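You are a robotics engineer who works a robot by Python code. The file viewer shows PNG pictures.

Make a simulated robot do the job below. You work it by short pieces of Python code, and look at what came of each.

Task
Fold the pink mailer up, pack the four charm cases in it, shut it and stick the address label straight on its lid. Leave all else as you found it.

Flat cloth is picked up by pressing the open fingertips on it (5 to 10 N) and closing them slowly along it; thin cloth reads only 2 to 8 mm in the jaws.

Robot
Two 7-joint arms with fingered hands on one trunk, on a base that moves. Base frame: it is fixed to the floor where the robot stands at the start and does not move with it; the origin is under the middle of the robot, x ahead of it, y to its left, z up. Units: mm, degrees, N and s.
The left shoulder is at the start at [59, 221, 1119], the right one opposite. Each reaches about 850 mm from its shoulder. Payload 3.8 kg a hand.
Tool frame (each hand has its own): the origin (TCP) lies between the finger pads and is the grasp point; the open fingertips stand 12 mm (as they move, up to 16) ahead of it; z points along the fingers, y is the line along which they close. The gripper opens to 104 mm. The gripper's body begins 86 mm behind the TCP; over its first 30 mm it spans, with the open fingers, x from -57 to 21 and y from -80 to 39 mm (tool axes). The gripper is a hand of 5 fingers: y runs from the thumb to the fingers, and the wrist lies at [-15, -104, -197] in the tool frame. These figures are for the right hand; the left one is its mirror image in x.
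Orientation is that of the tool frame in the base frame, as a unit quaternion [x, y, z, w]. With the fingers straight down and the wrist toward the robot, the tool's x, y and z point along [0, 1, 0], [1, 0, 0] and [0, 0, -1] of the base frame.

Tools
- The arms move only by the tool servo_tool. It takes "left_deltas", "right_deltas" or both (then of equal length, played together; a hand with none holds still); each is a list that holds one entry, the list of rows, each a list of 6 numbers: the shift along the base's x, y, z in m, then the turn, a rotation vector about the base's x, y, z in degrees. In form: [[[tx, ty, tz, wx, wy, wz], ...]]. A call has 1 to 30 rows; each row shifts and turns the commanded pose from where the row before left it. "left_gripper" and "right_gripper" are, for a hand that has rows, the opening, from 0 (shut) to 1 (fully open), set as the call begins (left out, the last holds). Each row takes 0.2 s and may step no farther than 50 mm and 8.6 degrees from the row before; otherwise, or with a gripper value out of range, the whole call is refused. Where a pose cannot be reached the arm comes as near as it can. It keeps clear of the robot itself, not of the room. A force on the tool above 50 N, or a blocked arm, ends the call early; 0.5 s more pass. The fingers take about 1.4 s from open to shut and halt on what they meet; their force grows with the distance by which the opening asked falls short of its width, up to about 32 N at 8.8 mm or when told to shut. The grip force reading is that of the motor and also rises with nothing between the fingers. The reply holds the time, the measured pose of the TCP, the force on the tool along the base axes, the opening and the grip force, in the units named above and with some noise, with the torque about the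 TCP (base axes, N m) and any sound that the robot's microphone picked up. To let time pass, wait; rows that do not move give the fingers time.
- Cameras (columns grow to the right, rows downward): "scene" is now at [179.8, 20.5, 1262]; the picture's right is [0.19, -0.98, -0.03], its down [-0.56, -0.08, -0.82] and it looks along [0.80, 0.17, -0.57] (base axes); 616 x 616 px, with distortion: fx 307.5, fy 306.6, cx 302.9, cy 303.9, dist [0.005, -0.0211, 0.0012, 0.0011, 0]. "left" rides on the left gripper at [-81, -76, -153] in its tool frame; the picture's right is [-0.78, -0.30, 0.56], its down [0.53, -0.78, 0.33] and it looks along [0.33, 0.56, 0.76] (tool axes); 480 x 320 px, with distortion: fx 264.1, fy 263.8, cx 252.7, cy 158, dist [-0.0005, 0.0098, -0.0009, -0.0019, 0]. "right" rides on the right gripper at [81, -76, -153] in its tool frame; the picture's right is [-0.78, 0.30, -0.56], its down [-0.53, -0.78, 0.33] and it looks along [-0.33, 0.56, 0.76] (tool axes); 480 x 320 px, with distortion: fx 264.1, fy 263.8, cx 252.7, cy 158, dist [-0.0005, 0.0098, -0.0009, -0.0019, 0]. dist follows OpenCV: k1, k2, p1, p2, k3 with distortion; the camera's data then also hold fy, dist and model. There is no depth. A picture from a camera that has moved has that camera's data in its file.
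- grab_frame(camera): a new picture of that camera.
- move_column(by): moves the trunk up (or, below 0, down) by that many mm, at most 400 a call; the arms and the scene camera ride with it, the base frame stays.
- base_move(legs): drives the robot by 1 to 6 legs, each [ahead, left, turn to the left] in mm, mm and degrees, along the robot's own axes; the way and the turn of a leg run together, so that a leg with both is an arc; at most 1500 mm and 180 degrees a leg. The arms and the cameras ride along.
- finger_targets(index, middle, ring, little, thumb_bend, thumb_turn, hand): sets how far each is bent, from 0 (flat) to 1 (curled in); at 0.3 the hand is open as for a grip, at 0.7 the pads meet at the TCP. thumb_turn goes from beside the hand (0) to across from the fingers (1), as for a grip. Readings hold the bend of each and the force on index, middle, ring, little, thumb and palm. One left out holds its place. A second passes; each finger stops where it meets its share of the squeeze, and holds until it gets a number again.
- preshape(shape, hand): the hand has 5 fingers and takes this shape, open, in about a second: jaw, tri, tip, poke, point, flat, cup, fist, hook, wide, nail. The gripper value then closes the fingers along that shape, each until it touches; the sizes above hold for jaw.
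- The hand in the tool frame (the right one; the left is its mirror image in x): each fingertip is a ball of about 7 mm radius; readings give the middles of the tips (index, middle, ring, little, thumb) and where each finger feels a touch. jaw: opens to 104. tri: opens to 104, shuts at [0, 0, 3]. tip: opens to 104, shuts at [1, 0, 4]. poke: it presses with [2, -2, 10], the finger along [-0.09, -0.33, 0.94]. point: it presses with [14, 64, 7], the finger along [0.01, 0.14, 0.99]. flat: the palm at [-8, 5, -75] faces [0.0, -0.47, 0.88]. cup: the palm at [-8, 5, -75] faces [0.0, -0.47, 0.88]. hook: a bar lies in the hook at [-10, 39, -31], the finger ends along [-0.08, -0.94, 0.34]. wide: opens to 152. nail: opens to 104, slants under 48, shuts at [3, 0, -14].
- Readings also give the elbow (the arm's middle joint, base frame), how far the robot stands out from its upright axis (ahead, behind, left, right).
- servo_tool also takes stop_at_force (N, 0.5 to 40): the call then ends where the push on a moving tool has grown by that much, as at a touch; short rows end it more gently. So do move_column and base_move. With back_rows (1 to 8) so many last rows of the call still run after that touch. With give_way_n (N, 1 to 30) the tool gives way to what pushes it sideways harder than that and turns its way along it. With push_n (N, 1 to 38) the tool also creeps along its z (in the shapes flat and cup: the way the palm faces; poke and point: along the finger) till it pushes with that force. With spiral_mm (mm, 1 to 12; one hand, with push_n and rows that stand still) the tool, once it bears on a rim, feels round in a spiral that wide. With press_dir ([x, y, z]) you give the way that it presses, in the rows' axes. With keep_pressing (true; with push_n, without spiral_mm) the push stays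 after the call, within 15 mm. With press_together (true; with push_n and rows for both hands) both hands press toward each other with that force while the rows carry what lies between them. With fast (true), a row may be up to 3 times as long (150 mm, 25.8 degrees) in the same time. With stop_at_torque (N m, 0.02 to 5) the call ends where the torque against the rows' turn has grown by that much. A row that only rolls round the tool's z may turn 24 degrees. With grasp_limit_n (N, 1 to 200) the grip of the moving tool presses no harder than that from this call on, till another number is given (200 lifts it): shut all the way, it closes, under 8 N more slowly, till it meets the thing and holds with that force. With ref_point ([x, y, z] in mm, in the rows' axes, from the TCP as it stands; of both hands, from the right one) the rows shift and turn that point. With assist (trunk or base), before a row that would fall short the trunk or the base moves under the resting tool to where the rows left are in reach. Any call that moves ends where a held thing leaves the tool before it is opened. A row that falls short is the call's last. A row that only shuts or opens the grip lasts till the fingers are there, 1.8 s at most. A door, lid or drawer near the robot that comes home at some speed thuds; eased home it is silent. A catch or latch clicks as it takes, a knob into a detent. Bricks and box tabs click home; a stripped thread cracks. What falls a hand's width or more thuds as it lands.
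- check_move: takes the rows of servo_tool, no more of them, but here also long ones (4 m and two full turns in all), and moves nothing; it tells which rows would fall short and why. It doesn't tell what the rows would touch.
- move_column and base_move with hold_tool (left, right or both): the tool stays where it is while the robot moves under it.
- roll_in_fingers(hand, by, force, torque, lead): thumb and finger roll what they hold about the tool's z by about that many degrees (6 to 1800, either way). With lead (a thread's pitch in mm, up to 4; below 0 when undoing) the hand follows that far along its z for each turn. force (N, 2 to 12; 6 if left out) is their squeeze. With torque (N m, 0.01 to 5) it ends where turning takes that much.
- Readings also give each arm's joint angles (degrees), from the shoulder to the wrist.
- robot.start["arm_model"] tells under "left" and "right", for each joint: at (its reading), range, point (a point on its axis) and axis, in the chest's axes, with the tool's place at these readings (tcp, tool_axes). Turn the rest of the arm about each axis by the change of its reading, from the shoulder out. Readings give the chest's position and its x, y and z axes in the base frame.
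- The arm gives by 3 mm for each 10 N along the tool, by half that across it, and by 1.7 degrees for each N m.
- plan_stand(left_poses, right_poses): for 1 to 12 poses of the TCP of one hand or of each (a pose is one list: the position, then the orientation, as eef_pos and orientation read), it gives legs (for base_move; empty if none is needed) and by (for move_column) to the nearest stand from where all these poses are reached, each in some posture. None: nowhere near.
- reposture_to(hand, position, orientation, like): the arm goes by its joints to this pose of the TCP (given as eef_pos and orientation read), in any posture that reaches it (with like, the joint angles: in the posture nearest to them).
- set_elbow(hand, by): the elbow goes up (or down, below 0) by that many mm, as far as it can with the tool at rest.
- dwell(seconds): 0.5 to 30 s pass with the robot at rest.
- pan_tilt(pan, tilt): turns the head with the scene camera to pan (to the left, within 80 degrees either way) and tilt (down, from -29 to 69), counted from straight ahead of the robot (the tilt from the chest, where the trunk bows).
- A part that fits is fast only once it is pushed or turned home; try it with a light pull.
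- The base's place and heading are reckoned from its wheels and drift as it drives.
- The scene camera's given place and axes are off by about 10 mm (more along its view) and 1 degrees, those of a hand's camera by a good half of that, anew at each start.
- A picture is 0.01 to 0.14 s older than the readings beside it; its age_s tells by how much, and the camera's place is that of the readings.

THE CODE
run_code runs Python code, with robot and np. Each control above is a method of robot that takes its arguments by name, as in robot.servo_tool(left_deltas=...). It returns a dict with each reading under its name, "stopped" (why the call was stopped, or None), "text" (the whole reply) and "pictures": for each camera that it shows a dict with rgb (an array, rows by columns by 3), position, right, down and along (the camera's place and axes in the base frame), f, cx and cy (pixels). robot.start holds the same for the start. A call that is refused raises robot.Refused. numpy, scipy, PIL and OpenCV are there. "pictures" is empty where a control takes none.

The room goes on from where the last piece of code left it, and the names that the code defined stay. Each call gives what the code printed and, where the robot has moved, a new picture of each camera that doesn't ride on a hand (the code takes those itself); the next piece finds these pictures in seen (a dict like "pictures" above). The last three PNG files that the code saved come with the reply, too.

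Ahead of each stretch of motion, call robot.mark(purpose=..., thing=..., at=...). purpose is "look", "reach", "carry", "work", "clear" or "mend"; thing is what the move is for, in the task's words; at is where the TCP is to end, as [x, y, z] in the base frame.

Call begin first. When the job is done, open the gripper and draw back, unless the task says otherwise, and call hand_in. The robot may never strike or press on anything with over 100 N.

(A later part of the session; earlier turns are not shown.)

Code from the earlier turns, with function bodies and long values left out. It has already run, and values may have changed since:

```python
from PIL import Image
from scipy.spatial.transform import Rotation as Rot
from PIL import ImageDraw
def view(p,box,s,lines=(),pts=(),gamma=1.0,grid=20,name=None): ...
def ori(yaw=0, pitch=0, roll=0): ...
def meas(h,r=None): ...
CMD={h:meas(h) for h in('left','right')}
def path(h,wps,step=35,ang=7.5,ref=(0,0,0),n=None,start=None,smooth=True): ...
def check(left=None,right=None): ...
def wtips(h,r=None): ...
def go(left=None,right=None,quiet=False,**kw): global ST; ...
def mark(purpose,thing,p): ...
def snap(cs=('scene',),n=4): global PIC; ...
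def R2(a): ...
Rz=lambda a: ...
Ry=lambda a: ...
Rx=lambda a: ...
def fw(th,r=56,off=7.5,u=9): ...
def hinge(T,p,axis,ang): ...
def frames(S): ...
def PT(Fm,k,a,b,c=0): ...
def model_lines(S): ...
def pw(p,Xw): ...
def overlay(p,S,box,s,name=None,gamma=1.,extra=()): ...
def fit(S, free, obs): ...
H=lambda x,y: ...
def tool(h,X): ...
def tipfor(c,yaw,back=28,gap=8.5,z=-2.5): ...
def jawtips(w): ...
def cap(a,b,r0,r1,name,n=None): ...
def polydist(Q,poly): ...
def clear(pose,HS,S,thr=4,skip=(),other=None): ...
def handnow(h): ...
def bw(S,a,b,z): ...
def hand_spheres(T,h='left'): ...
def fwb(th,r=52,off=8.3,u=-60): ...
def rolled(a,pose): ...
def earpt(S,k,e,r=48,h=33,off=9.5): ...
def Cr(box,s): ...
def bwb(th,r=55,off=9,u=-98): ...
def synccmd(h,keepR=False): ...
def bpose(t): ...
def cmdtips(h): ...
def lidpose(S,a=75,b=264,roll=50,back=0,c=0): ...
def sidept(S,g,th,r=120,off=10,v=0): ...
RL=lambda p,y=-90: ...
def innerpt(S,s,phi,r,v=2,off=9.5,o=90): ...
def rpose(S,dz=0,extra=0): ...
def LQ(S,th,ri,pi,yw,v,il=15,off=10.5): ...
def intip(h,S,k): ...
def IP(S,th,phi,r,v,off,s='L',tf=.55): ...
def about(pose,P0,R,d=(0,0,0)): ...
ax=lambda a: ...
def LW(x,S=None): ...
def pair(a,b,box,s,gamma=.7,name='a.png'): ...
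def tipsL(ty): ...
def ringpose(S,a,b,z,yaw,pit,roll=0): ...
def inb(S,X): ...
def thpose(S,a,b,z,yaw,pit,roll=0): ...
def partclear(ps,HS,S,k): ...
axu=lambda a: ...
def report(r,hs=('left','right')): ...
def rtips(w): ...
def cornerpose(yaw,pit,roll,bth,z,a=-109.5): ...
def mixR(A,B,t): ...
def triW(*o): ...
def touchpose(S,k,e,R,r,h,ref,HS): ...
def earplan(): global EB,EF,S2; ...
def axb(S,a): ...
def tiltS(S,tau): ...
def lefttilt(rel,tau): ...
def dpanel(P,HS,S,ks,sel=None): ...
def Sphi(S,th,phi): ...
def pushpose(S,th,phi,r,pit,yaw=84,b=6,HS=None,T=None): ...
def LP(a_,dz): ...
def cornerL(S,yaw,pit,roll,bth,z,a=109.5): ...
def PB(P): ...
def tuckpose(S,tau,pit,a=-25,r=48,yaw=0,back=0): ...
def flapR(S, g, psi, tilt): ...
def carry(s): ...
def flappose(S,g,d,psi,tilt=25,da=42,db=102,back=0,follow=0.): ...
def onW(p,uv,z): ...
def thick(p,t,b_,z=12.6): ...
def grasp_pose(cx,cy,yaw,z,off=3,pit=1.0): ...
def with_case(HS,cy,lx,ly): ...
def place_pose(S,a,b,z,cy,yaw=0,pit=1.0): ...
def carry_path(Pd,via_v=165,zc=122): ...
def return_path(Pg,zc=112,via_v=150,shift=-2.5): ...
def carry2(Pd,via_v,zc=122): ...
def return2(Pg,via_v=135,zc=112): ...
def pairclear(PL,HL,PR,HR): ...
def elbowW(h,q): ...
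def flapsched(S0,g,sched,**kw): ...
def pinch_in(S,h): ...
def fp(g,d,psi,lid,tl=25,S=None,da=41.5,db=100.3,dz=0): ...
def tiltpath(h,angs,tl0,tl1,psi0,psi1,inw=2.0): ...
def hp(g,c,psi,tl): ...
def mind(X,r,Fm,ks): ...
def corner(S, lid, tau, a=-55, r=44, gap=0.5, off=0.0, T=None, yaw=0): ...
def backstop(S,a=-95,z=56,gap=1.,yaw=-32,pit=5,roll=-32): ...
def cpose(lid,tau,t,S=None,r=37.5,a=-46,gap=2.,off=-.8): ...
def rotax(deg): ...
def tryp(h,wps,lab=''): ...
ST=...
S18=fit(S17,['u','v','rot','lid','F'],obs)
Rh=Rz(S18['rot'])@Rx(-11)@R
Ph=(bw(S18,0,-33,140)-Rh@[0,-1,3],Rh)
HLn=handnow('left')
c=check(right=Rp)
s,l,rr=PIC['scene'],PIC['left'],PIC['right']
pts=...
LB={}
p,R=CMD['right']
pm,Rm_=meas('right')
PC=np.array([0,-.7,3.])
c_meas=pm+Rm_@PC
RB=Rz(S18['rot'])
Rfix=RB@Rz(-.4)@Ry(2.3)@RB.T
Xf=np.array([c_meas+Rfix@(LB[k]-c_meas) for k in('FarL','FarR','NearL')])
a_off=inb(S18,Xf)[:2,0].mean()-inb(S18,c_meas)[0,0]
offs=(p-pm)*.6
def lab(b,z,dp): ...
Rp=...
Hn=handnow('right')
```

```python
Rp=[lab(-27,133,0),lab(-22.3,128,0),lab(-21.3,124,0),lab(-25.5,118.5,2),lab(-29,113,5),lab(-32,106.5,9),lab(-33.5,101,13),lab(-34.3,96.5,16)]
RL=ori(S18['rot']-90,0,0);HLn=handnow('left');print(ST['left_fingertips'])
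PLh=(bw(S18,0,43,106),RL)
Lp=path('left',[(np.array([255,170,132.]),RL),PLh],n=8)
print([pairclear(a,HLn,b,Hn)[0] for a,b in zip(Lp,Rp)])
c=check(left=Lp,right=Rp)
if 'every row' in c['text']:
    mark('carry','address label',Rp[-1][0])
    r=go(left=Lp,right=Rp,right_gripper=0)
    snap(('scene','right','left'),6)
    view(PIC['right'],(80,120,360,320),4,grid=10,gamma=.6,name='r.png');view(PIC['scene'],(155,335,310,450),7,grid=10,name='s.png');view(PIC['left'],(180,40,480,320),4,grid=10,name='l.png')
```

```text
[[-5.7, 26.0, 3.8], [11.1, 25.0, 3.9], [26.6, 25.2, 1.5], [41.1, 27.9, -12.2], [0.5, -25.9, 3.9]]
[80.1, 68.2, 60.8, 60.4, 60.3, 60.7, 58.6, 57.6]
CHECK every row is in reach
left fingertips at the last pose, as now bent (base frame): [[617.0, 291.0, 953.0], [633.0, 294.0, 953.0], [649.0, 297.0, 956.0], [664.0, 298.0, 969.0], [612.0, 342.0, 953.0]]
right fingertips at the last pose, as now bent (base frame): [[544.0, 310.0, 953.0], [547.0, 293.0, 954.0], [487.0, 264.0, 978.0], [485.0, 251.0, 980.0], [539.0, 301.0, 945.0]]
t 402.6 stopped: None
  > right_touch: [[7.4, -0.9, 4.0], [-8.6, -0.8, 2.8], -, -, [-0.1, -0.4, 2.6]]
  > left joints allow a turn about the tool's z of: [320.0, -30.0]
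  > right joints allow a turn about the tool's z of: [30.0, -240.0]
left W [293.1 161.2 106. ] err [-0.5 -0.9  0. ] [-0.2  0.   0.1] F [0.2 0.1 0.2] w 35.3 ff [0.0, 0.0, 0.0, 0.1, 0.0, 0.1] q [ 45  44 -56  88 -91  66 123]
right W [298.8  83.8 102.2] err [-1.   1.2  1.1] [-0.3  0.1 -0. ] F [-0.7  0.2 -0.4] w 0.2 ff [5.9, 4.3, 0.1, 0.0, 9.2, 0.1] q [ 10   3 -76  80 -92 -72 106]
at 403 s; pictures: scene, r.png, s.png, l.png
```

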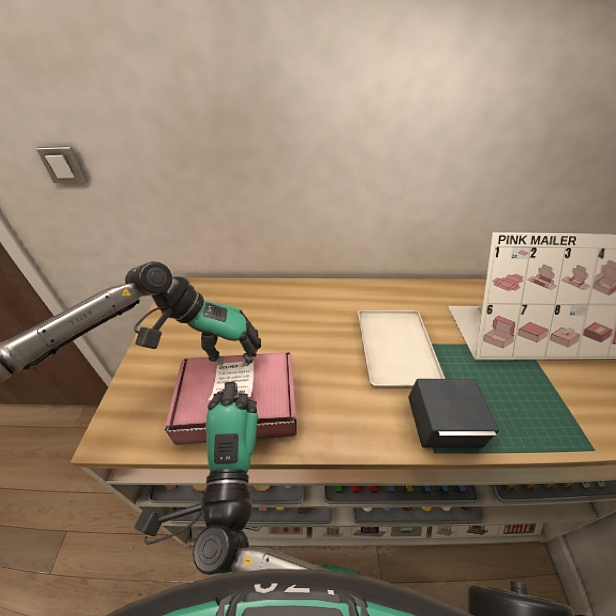

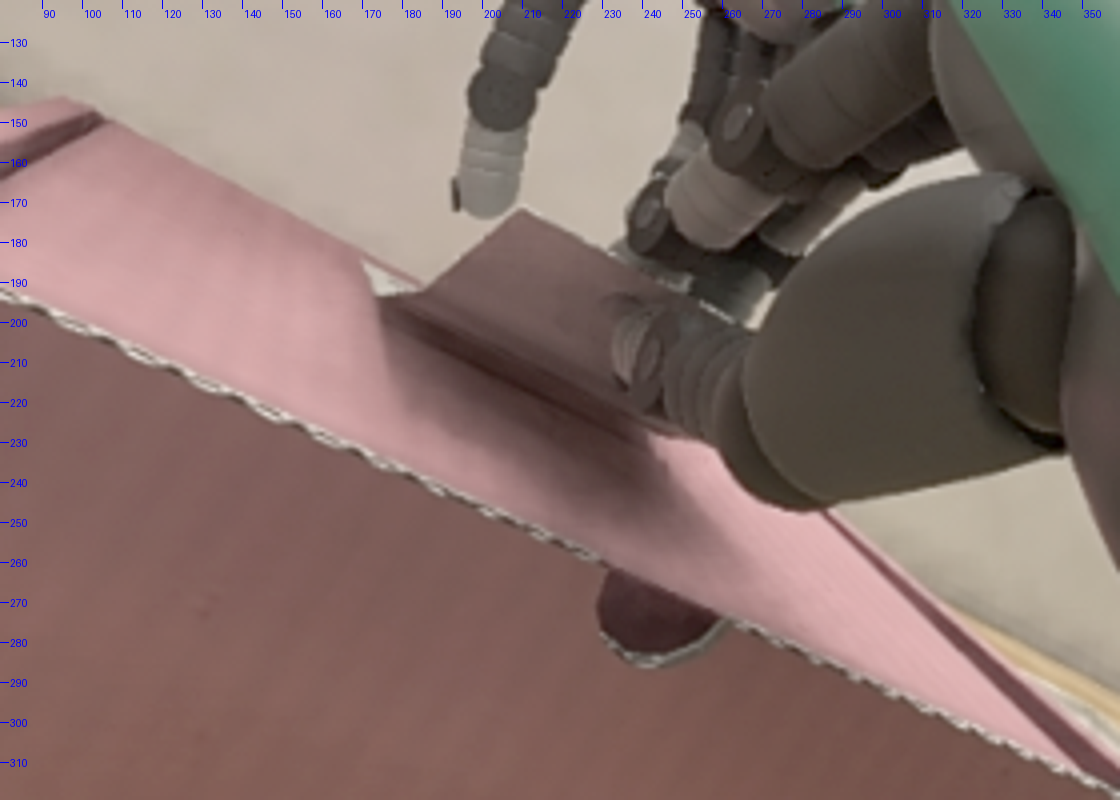

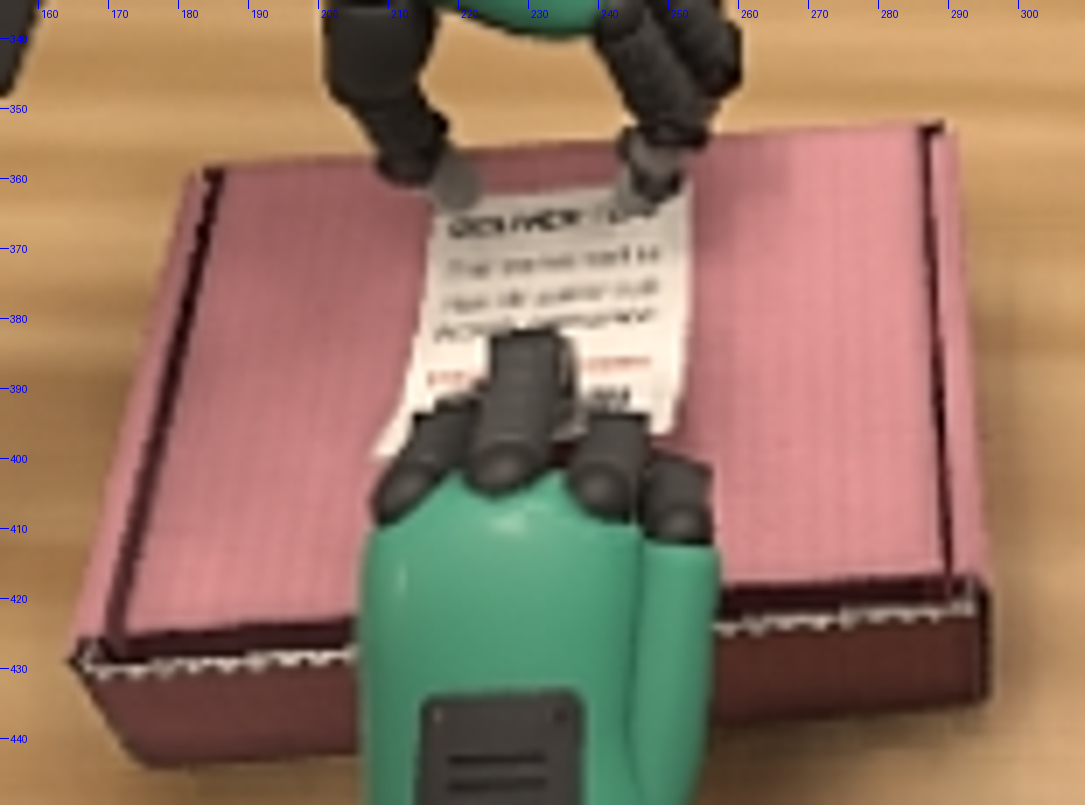

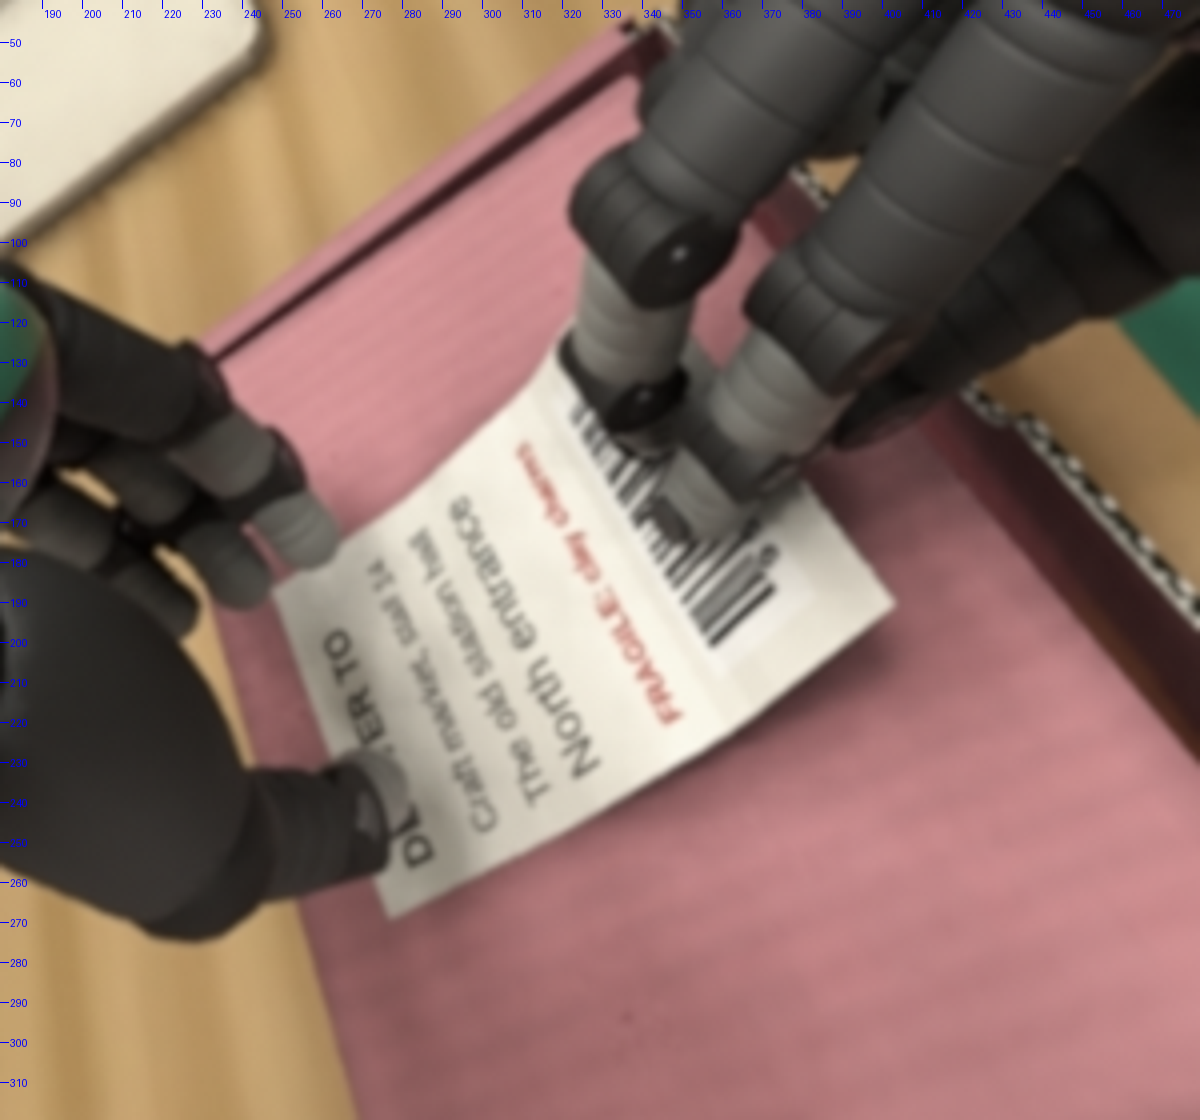

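```python
s,l,rr=PIC['scene'],PIC['left'],PIC['right']
for k,v in {'FarL':[(l,276.7,269),(rr,169.5,184.5),(s,216.5,363.3)],'FarR':[(l,247,187.5),(s,253.3,360.3)],'NearL':[(s,207.7,400),(l,403.5,190),(rr,209.7,171.3)],'KinkL':[(l,364.5,220.5),(rr,186,192)],'BR':[(s,286,352.5),(l,231,131)]}.items():
    X,e=triW(*v);print(k,inb(S18,X).round(1),e)
for k,uv in(('FarL',(276.7,269)),('FarR',(247,187.5)),('k2L',(319.5,245.5)),('k2R',(281.5,163.5)),('back edge',(267,315)),('back edge',(234,205)),('right edge',(240,126)),('right edge',(330,62.5))):
    print(k,inb(S18,onW(l,uv,70.5)).round(1))
print(inb(S18,wtips('left')).round(1))
```

```text
FarL [[-39.8  60.9  69.5]] [1.7, 1.9, 0.5]
FarR [[37.  62.9 68.9]] [0.7, 0.7]
NearL [[-38.1 -43.  103.3]] [1.1, 1.1, 2.0]
KinkL [[-38.6 -14.5  81.2]] [1.5, 1.5]
BR [[105.5  63.7  76.1]] [6.4, 6.4]
FarL [[-37.9  61.4  69. ]]
FarR [[37.4 63.6 69. ]]
k2L [[-36.1  22.8  69. ]]
k2R [[39.2 23.8 69. ]]
back edge [[-63.6  80.9  69. ]]
back edge [[28.9 82.2 69. ]]
right edge [[105.3  48.6  69. ]]
right edge [[101.8 -57.   69. ]]
[[ 25.4  36.4 100.7]
 [ 24.4  53.2 100.5]
 [ 24.5  68.7 102.9]
 [ 27.2  83.3 116.5]
 [-26.5  42.6 100.6]]
at 403 s; pictures: none, as the robot has not moved
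```

```python
pl,Rl=CMD['left']
mark('work','address label',pl+[0,0,-25])
r=go(left=[(pl+[.3,-.5,-7],Rl),(pl+[.5,-1,-13],Rl),(pl+[.5,-1,-18],Rl),(pl+[.5,-1,-21],Rl),(pl+[.5,-1,-23.5],Rl),(pl+[.5,-1,-25.5],Rl),(pl+[.5,-1,-27.5],Rl),(pl+[.5,-1,-29.5],Rl)],stop_at_force=7)
synccmd('left',True);report(ST,['right']);print(inb(S18,wtips('left')).round(1),ST.get('heard'))
snap(('scene','right','left'),4)
view(PIC['right'],(80,120,360,320),4,grid=10,gamma=.6,name='r.png');view(PIC['left'],(180,40,480,320),4,grid=10,name='l.png')
```

```text
NEW {'stopped in row 8 (left hand)': "the force on the tool changed by as much as was asked; the commanded pose now lies on the row's line, as far along as the tool got"}
t 404.9 stopped: stopped in row 8 (left hand): the force on the tool changed by as much as was asked; the commanded pose now lies on the row's line, as far along as the tool got
  > left_touch: [-, [14.7, 21.6, 12.8], -, -, -]
  > right_touch: [[7.5, -0.7, 2.8], [-9.8, 1.5, 3.4], -, -, [0.2, -1.0, 2.8]]
  > left joints allow a turn about the tool's z of: [320.0, -60.0]
  > stopped in row 8 (left hand): the force on the tool changed by as much as was asked; the commanded pose now lies on the row's line, as far along as the tool got
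left W [296.6 159.6  83.6] err [ 2.4 -1.6  7.1] [-0.1  0.   0.1] F [-0.7  0.7  2.4] w 35.0 ff [0.1, 2.0, 0.0, 0.0, 0.0, 0.0] q [ 44  42 -57  85 -91  64 121]
left cmd-meas [-1.6  0.2 -0.8] resid 1.2
  NEW {'stopped in row 8 (left hand)': "the force on the tool changed by as much as was asked; the commanded pose now lies on the row's line, as far along as the tool got"}
t 404.9 stopped: stopped in row 8 (left hand): the force on the tool changed by as much as was asked; the commanded pose now lies on the row's line, as far along as the tool got
  > left_touch: [-, [14.7, 21.6, 12.8], -, -, -]
  > right_touch: [[7.5, -0.7, 2.8], [-9.8, 1.5, 3.4], -, -, [0.2, -1.0, 2.8]]
  > left joints allow a turn about the tool's z of: [320.0, -60.0]
  > stopped in row 8 (left hand): the force on the tool changed by as much as was asked; the commanded pose now lies on the row's line, as far along as the tool got
right W [298.9  83.8 102.2] err [-0.9  1.2  1.1] [-0.4  0.1 -0.1] F [0.8 0.6 0.8] w 0.2 ff [6.0, 3.9, 0.0, 0.0, 9.4, 0.1] q [ 10   3 -76  80 -92 -72 106]
[[ 28.6  34.5  78.3]
 [ 26.6  52.2  78.2]
 [ 27.8  66.8  80.5]
 [ 30.5  81.3  94.2]
 [-23.3  40.6  78.2]] None
at 405 s; pictures: scene, r.png, l.png
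```

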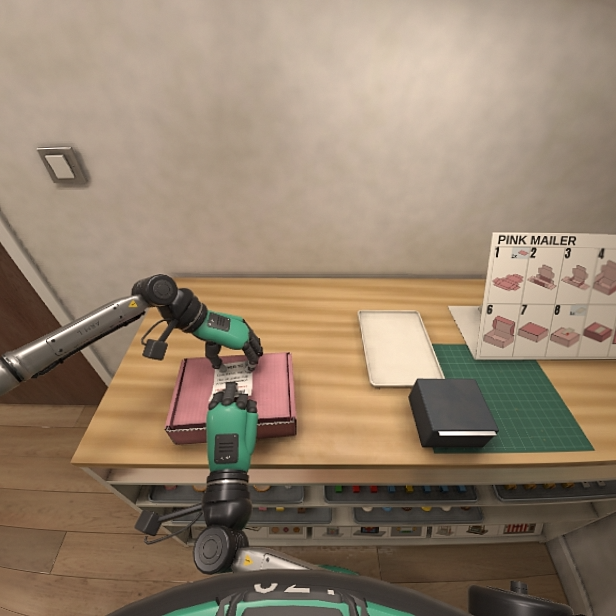

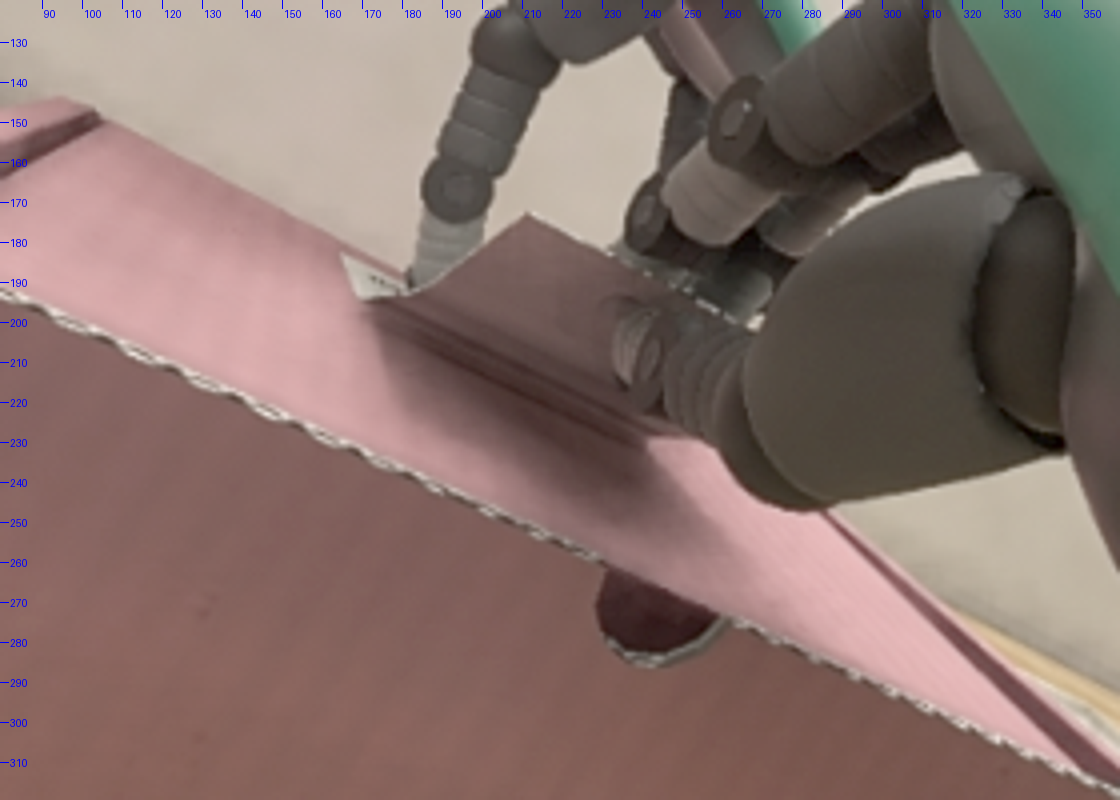

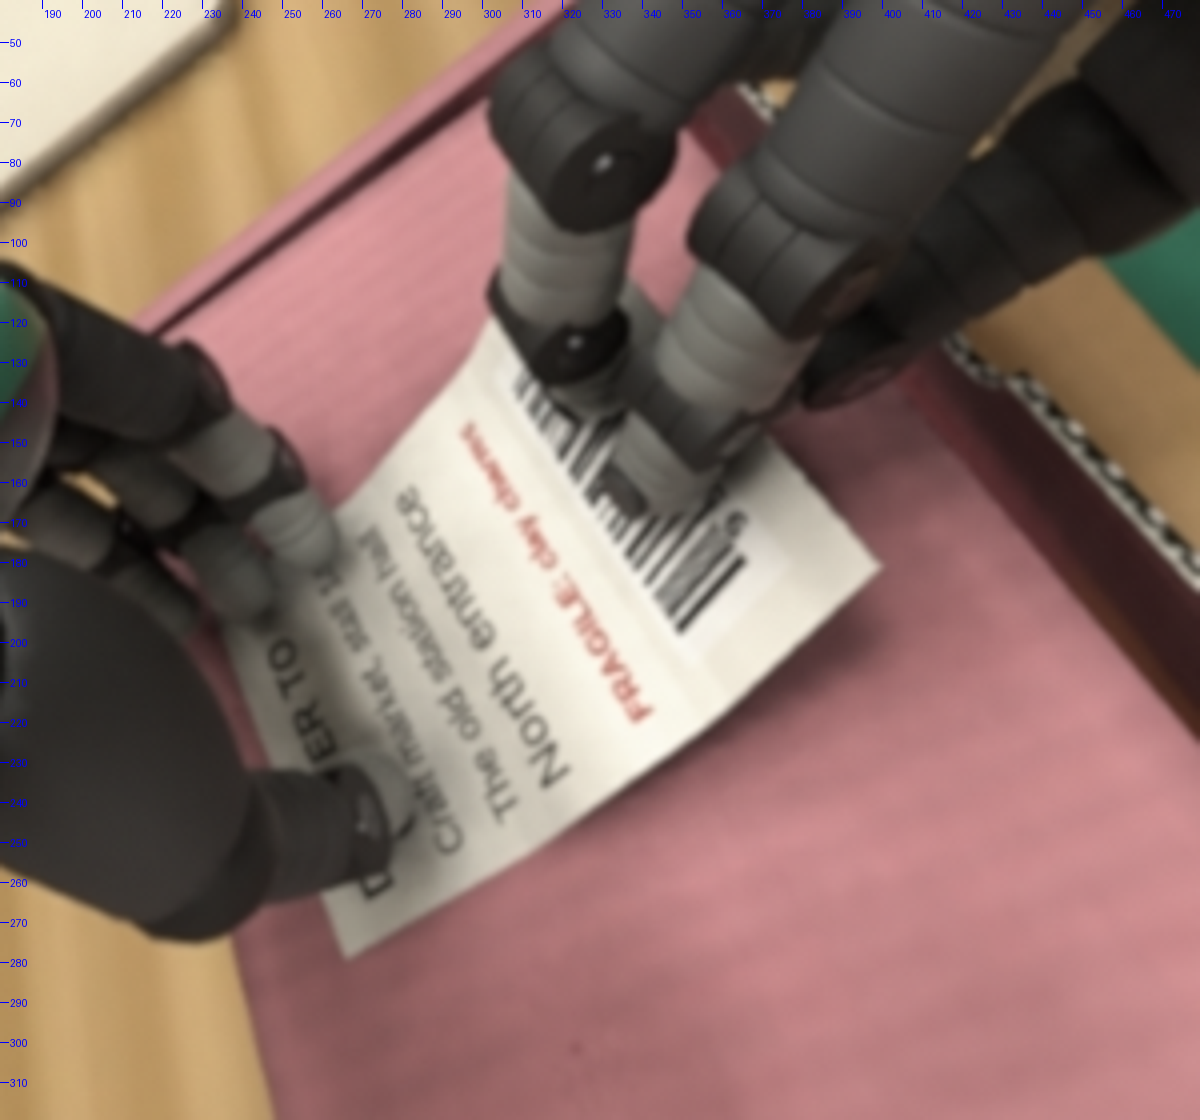

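```python
s,l,rr=PIC['scene'],PIC['left'],PIC['right']
for k,v in {'FarL':[(l,266,279.3),(rr,164.8,183)],'NearL':[(l,400,181),(rr,211.3,172.5)],'k2L':[(l,312,253),(rr,169.7,194.5)]}.items():
    X,e=triW(*v);print(k,inb(S18,X).round(1),e)
def topb(p,S,z,ar,br,sc):
    A,B=np.meshgrid(np.arange(ar[0],ar[1],1/sc),np.arange(br[1],br[0],-1/sc))
    Fm=frames(S);T=Fm['lid'];c=(T@[0,213.2,-z,1])[:3];ex=T[:3,0];ey=-T[:3,1]
    X=c+A[...,None]*ex+B[...,None]*ey;uv=pw(p,X.reshape(-1,3)).reshape(*A.shape,2).astype(np.float32)
    import cv2
    im=Image.fromarray(cv2.remap(p['rgb'].astype(np.uint8),uv[...,0],uv[...,1],cv2.INTER_CUBIC));d=ImageDraw.Draw(im)
    T2=lambda a,b:((a-ar[0])*sc,(br[1]-b)*sc)
    for hw,hh in((38,57),(104,71.7)):d.line([T2(-hw,-hh),T2(hw,-hh),T2(hw,hh),T2(-hw,hh),T2(-hw,-hh)],fill=(0,255,255))
    return im
topb(l,S18,1,(-120,120),(-90,90),4).save('l.png');topb(s,S18,1,(-120,120),(-90,90),4).save('s.png')
```

```text
FarL [[-45.6  57.   69.5]] [1.0, 1.0]
NearL [[-38.3 -45.  103.7]] [0.8, 0.8]
k2L [[-42.6  20.1  68.2]] [0.6, 0.6]
at 405 s; pictures: l.png, s.png
```

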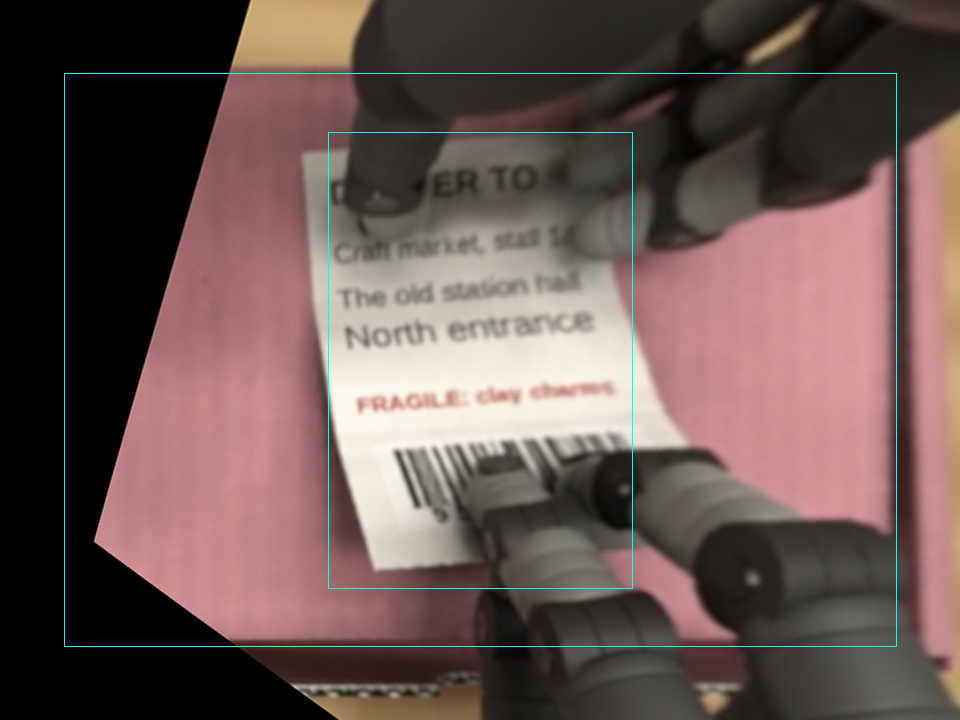

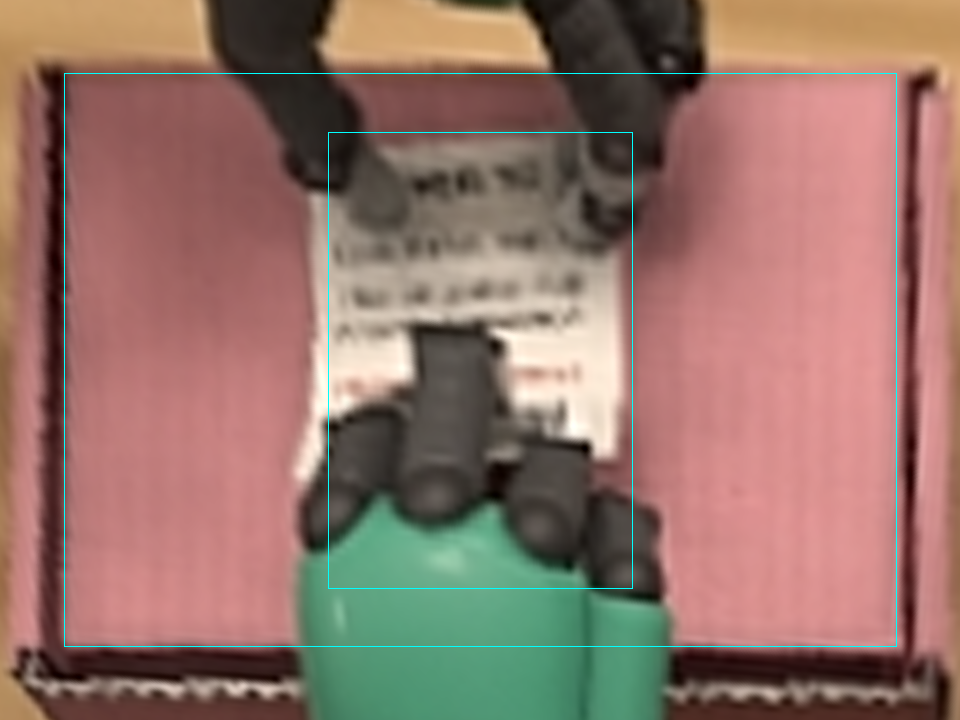

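```python
pl,Rl=CMD['left'];P=CMD['right'];c=P[0]+P[1]@PC
Lp=[(pl+[0,0,4],Rl),(pl+[0,0,9],Rl)]
Rp=[P,P,about(P,c,Rz(-1.9),(0,.5,0)),about(P,c,Rz(-3.8),(0,1,0))]
mark('mend','address label',Rp[-1][0])
r=go(left=Lp,right=Rp,right_gripper=0)
print(ST['right_torque'])
snap(('scene','right','left'),6);s,l,rr=PIC['scene'],PIC['left'],PIC['right']
topb(l,S18,1,(-120,120),(-90,90),4).save('l.png');view(PIC['right'],(80,120,360,320),4,grid=10,gamma=.6,name='r.png');view(PIC['left'],(180,40,480,320),4,grid=10,name='l2.png')
```

```text
t 406.0 stopped: None
  > right_touch: [[8.0, -2.2, 2.2], [-8.8, 1.5, 2.3], -, -, [1.5, -1.1, 2.9]]
  > left joints allow a turn about the tool's z of: [320.0, -30.0]
  > right joints allow a turn about the tool's z of: [20.0, -230.0]
left W [295.3 160.5  91.4] err [ 0.3  0.8 -0.4] [0. 0. 0.] F [-0.2 -0.1 -0.5] w 35.4 ff [0.0, 0.0, 0.1, 0.1, 0.1, 0.0] q [ 44  43 -56  86 -91  64 122]
right W [299.1  85.2 102.1] err [-0.6  1.6  1. ] [-0.3  0.1  0. ] F [0.2 0.7 0.2] w 0.2 ff [5.4, 4.9, 0.1, 0.0, 9.9, 0.0] q [ 10   0 -75  77 -92 -75 105]
[0.0, -0.02, -0.01]
at 406 s; pictures: scene, l.png, r.png, l2.png
```

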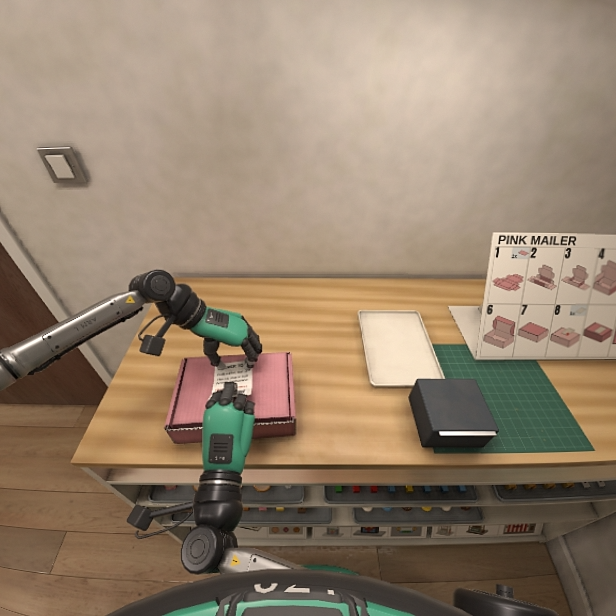

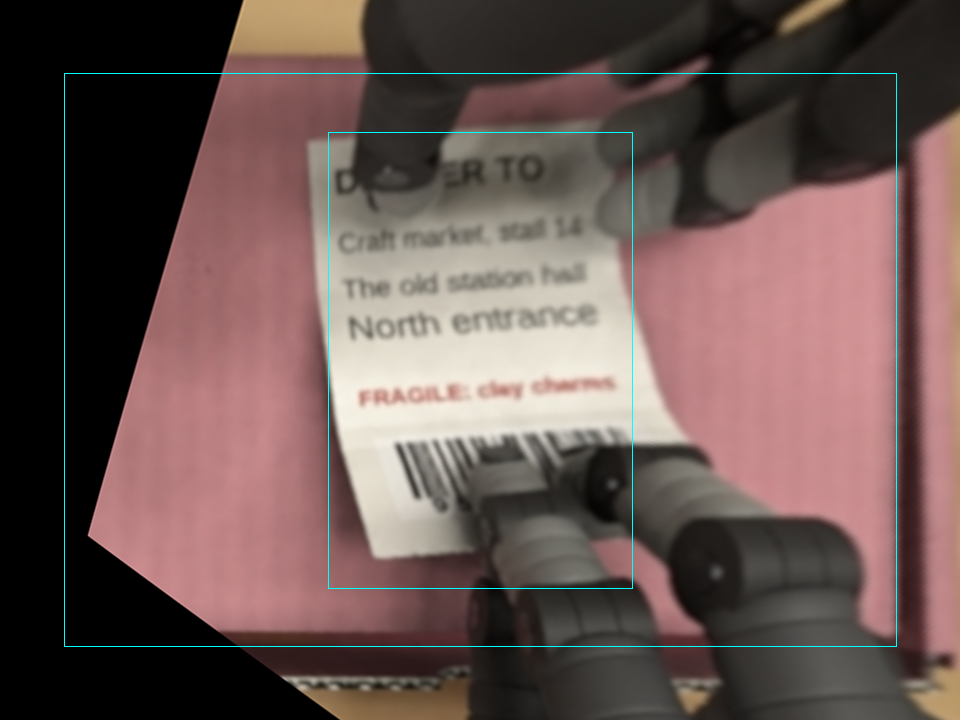

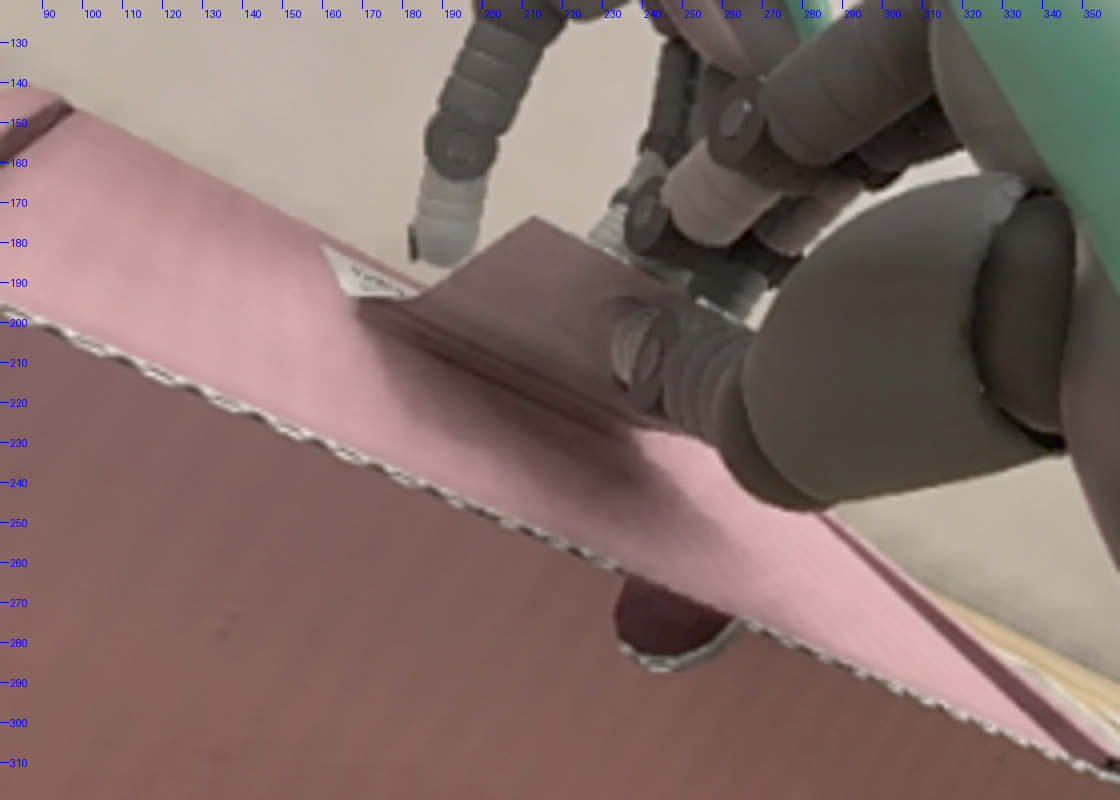

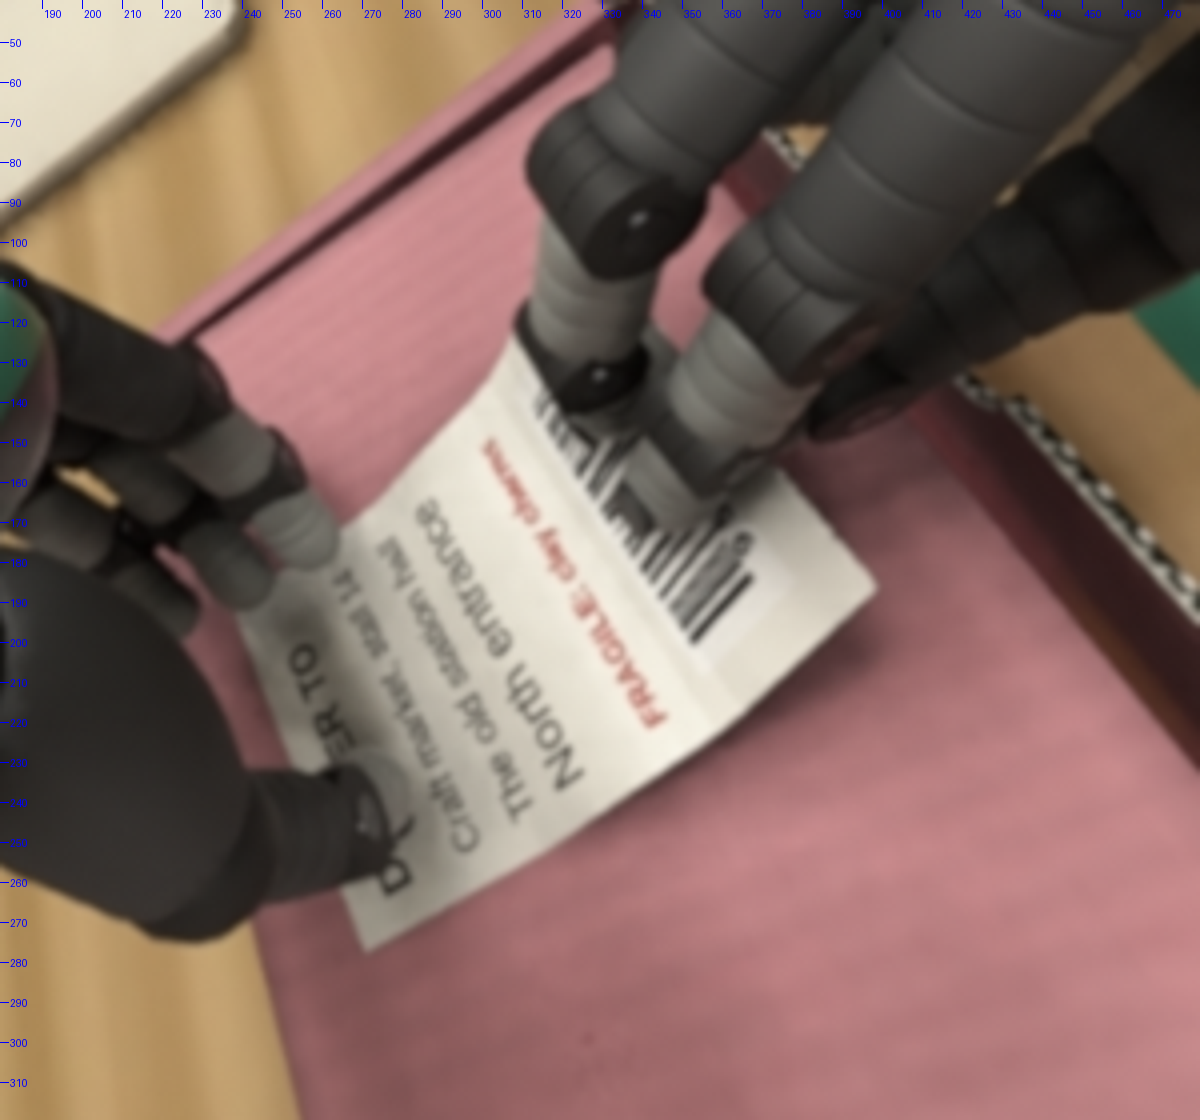

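```python
import cv2
from scipy.ndimage import map_coordinates,gaussian_filter1d
def edgeline(p,A,B,n=25,hw=4,ch=(-.5,.8,.2)):
    # subpixel edge between picture points A and B
    img=p['rgb'].astype(float)@np.array(ch);A=np.array(A,float);B=np.array(B,float);d=(B-A)/np.linalg.norm(B-A);nn=np.array([-d[1],d[0]]);t=np.arange(-hw,hw+.01,.1);out=[]
    for k in np.linspace(0,1,n):
        c=A+k*(B-A);pr=np.mean([map_coordinates(img,[(c+o*d)[1]+t*nn[1],(c+o*d)[0]+t*nn[0]],order=3,prefilter=False) for o in(-1,0,1)],0);g=np.abs(np.gradient(gaussian_filter1d(pr,4)));out.append(c+t[g.argmax()]*nn)
    return np.array(out)
def onlid(p,uv,S,off=1.):
    T=frames(S)['lid'];o=(T@[0,213.2,-off,1])[:3];n=T[:3,2];out=[]
    for q in uv:
        X0=onW(p,q,0.);X1=onW(p,q,100.);t=((o-X0)@n)/((X1-X0)@n);X=X0+t*(X1-X0);out.append([(X-o)@T[:3,0],-(X-o)@T[:3,1]])
    return np.array(out)
def ang(P):
    c=P.mean(0);u,sv,vt=np.linalg.svd(P-c);d=vt[0];res=(P-c)@vt[1];k=np.abs(res)<2.2*res.std()+1e-6;c=P[k].mean(0);d=np.linalg.svd(P[k]-c)[2][0]
    return round(float((np.degrees(np.arctan2(d[1],d[0]))+45)%90-45),2),c.round(1).tolist(),round(float(res.std()),2)
snap(('left','scene'),12);l=PIC['left'];s=PIC['scene']
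E={'label left':((274,275.7),(313,253.5)),'label far1':((269.5,274),(265,263.5)),'label far2':((253,230),(240,197)),'lid back':((254,315),(243,272)),'lid front':((412,153),(477,228)),'lid right':((232,123),(326,53))}
allp=[]
for k,(A,B) in E.items():
    uv=edgeline(l,A,B,hw=3,ch=(-.5,.8,.2) if 'label' in k or 'back' in k else (.5,.3,.2));allp+=list(uv);E[k]=onlid(l,uv,S18);print(k,ang(E[k]))
print('far edge',ang(np.r_[E['label far1'],E['label far2']]))
view(l,(180,40,480,320),4,pts=allp,grid=10,name='l2.png')
```

```text
label left (3.84, [-42.0, 35.1], 0.03)
label far1 (3.76, [-36.7, 55.3], 0.04)
label far2 (4.01, [9.4, 58.8], 0.07)
lid back (-0.45, [-46.5, 76.5], 0.05)
lid front (-0.16, [-41.4, -67.8], 0.14)
lid right (-0.55, [104.5, -10.6], 0.09)
far edge (4.23, [-14.5, 57.0], 0.07)
at 406 s; pictures: l2.png
```

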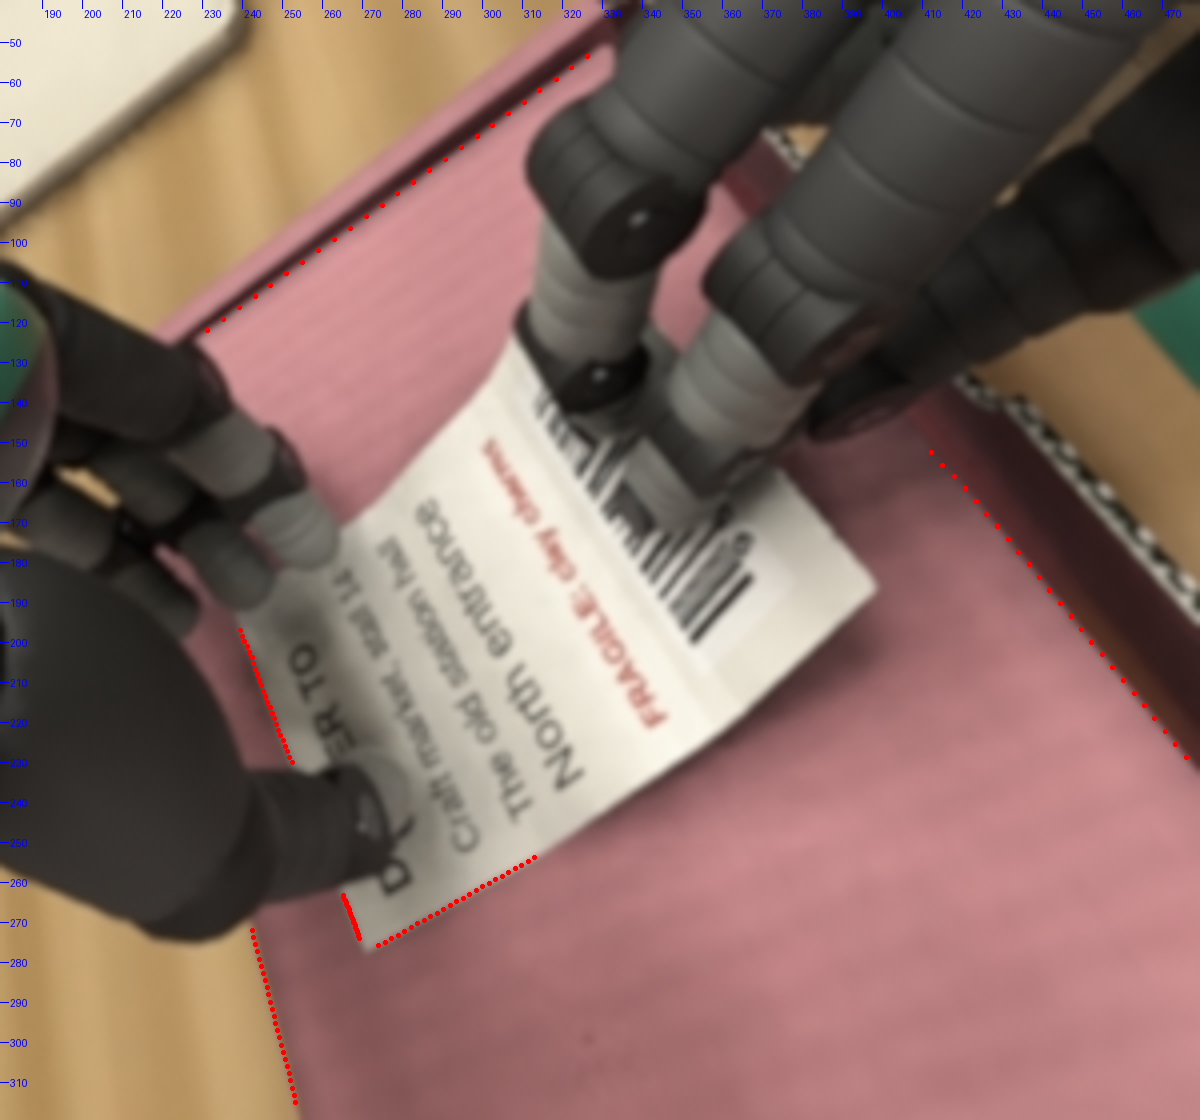

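```python
S19={**S18,'rot':4.6,'v':S18['v']+1.5}
topb(PIC['scene'],S19,1,(-120,120),(-90,90),4).save('s.png')
pl,Rl=CMD['left'];P=CMD['right'];c=P[0]+P[1]@PC;print('pinch cmd',inb(S19,c).round(1),'meas',inb(S19,meas('right')[0]+meas('right')[1]@PC).round(1))
Lt=bw(S19,-4.5,25,91.5)
Lp=[(pl+(Lt-pl)*k+[0,0,dz],Rl) for k,dz in((.25,1),(.55,1),(.85,0),(1,-3),(1,-8),(1,-11),(1,-12.5))]
h2=bw(S19,-3,20.5,70.3);AXb=Rz(S19['rot']+4.3)@[1,0,0]
def arc(deg,extra=0):
    Rr_=Rot.from_rotvec(-AXb*np.radians(deg)).as_matrix();cn=h2+Rr_@(c-h2)*(1-.012*min(1,deg/8));return (P[0]+cn-c+[0,0,extra],P[1])
Rp=[P]*4+[arc(5),arc(11),arc(17),arc(21)]
print('radius',np.linalg.norm(c-h2).round(1),[inb(S19,x[0]+x[1]@PC)[0].round(1).tolist() for x in Rp[3:]])
H90=hand_spheres(jawtips(90),'left');Hn=handnow('right')
print([pairclear(Lp[min(i,6)],H90,x,Hn) for i,x in enumerate(Rp)],pairclear(Lp[-1],H90,arc(21,25),Hn))
c_=check(left=Lp,right=Rp+[arc(21,25)])
```

```text
pinch cmd [[ -0.7 -35.   97.5]] meas [[ -1.1 -33.4  98.5]]
radius 62.5 [[-0.7, -35.0, 97.5], [-0.9, -31.9, 102.0], [-1.2, -27.9, 107.1], [-1.5, -23.7, 111.9], [-1.7, -20.5, 114.9]]
[(53.6, 'index', 'middle'), (49.4, 'index', 'middle'), (44.9, 'index', 'middle'), (41.7, 'index', 'middle'), (35.5, 'palm', 'middle'), (28.4, 'palm', 'middle'), (21.9, 'palm', 'middle'), (17.8, 'palm', 'middle')] (12.6, 'palm', 'middletip')
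CHECK every row is in reach
left fingertips at the last pose, as now bent (base frame): [[601.0, 292.0, 925.0], [618.0, 296.0, 925.0], [634.0, 298.0, 928.0], [649.0, 299.0, 941.0], [596.0, 343.0, 926.0]]
right fingertips at the last pose, as now bent (base frame): [[560.0, 315.0, 995.0], [564.0, 298.0, 997.0], [500.0, 272.0, 1021.0], [497.0, 259.0, 1023.0], [555.0, 306.0, 988.0]]
at 406 s; pictures: scene, s.png
```

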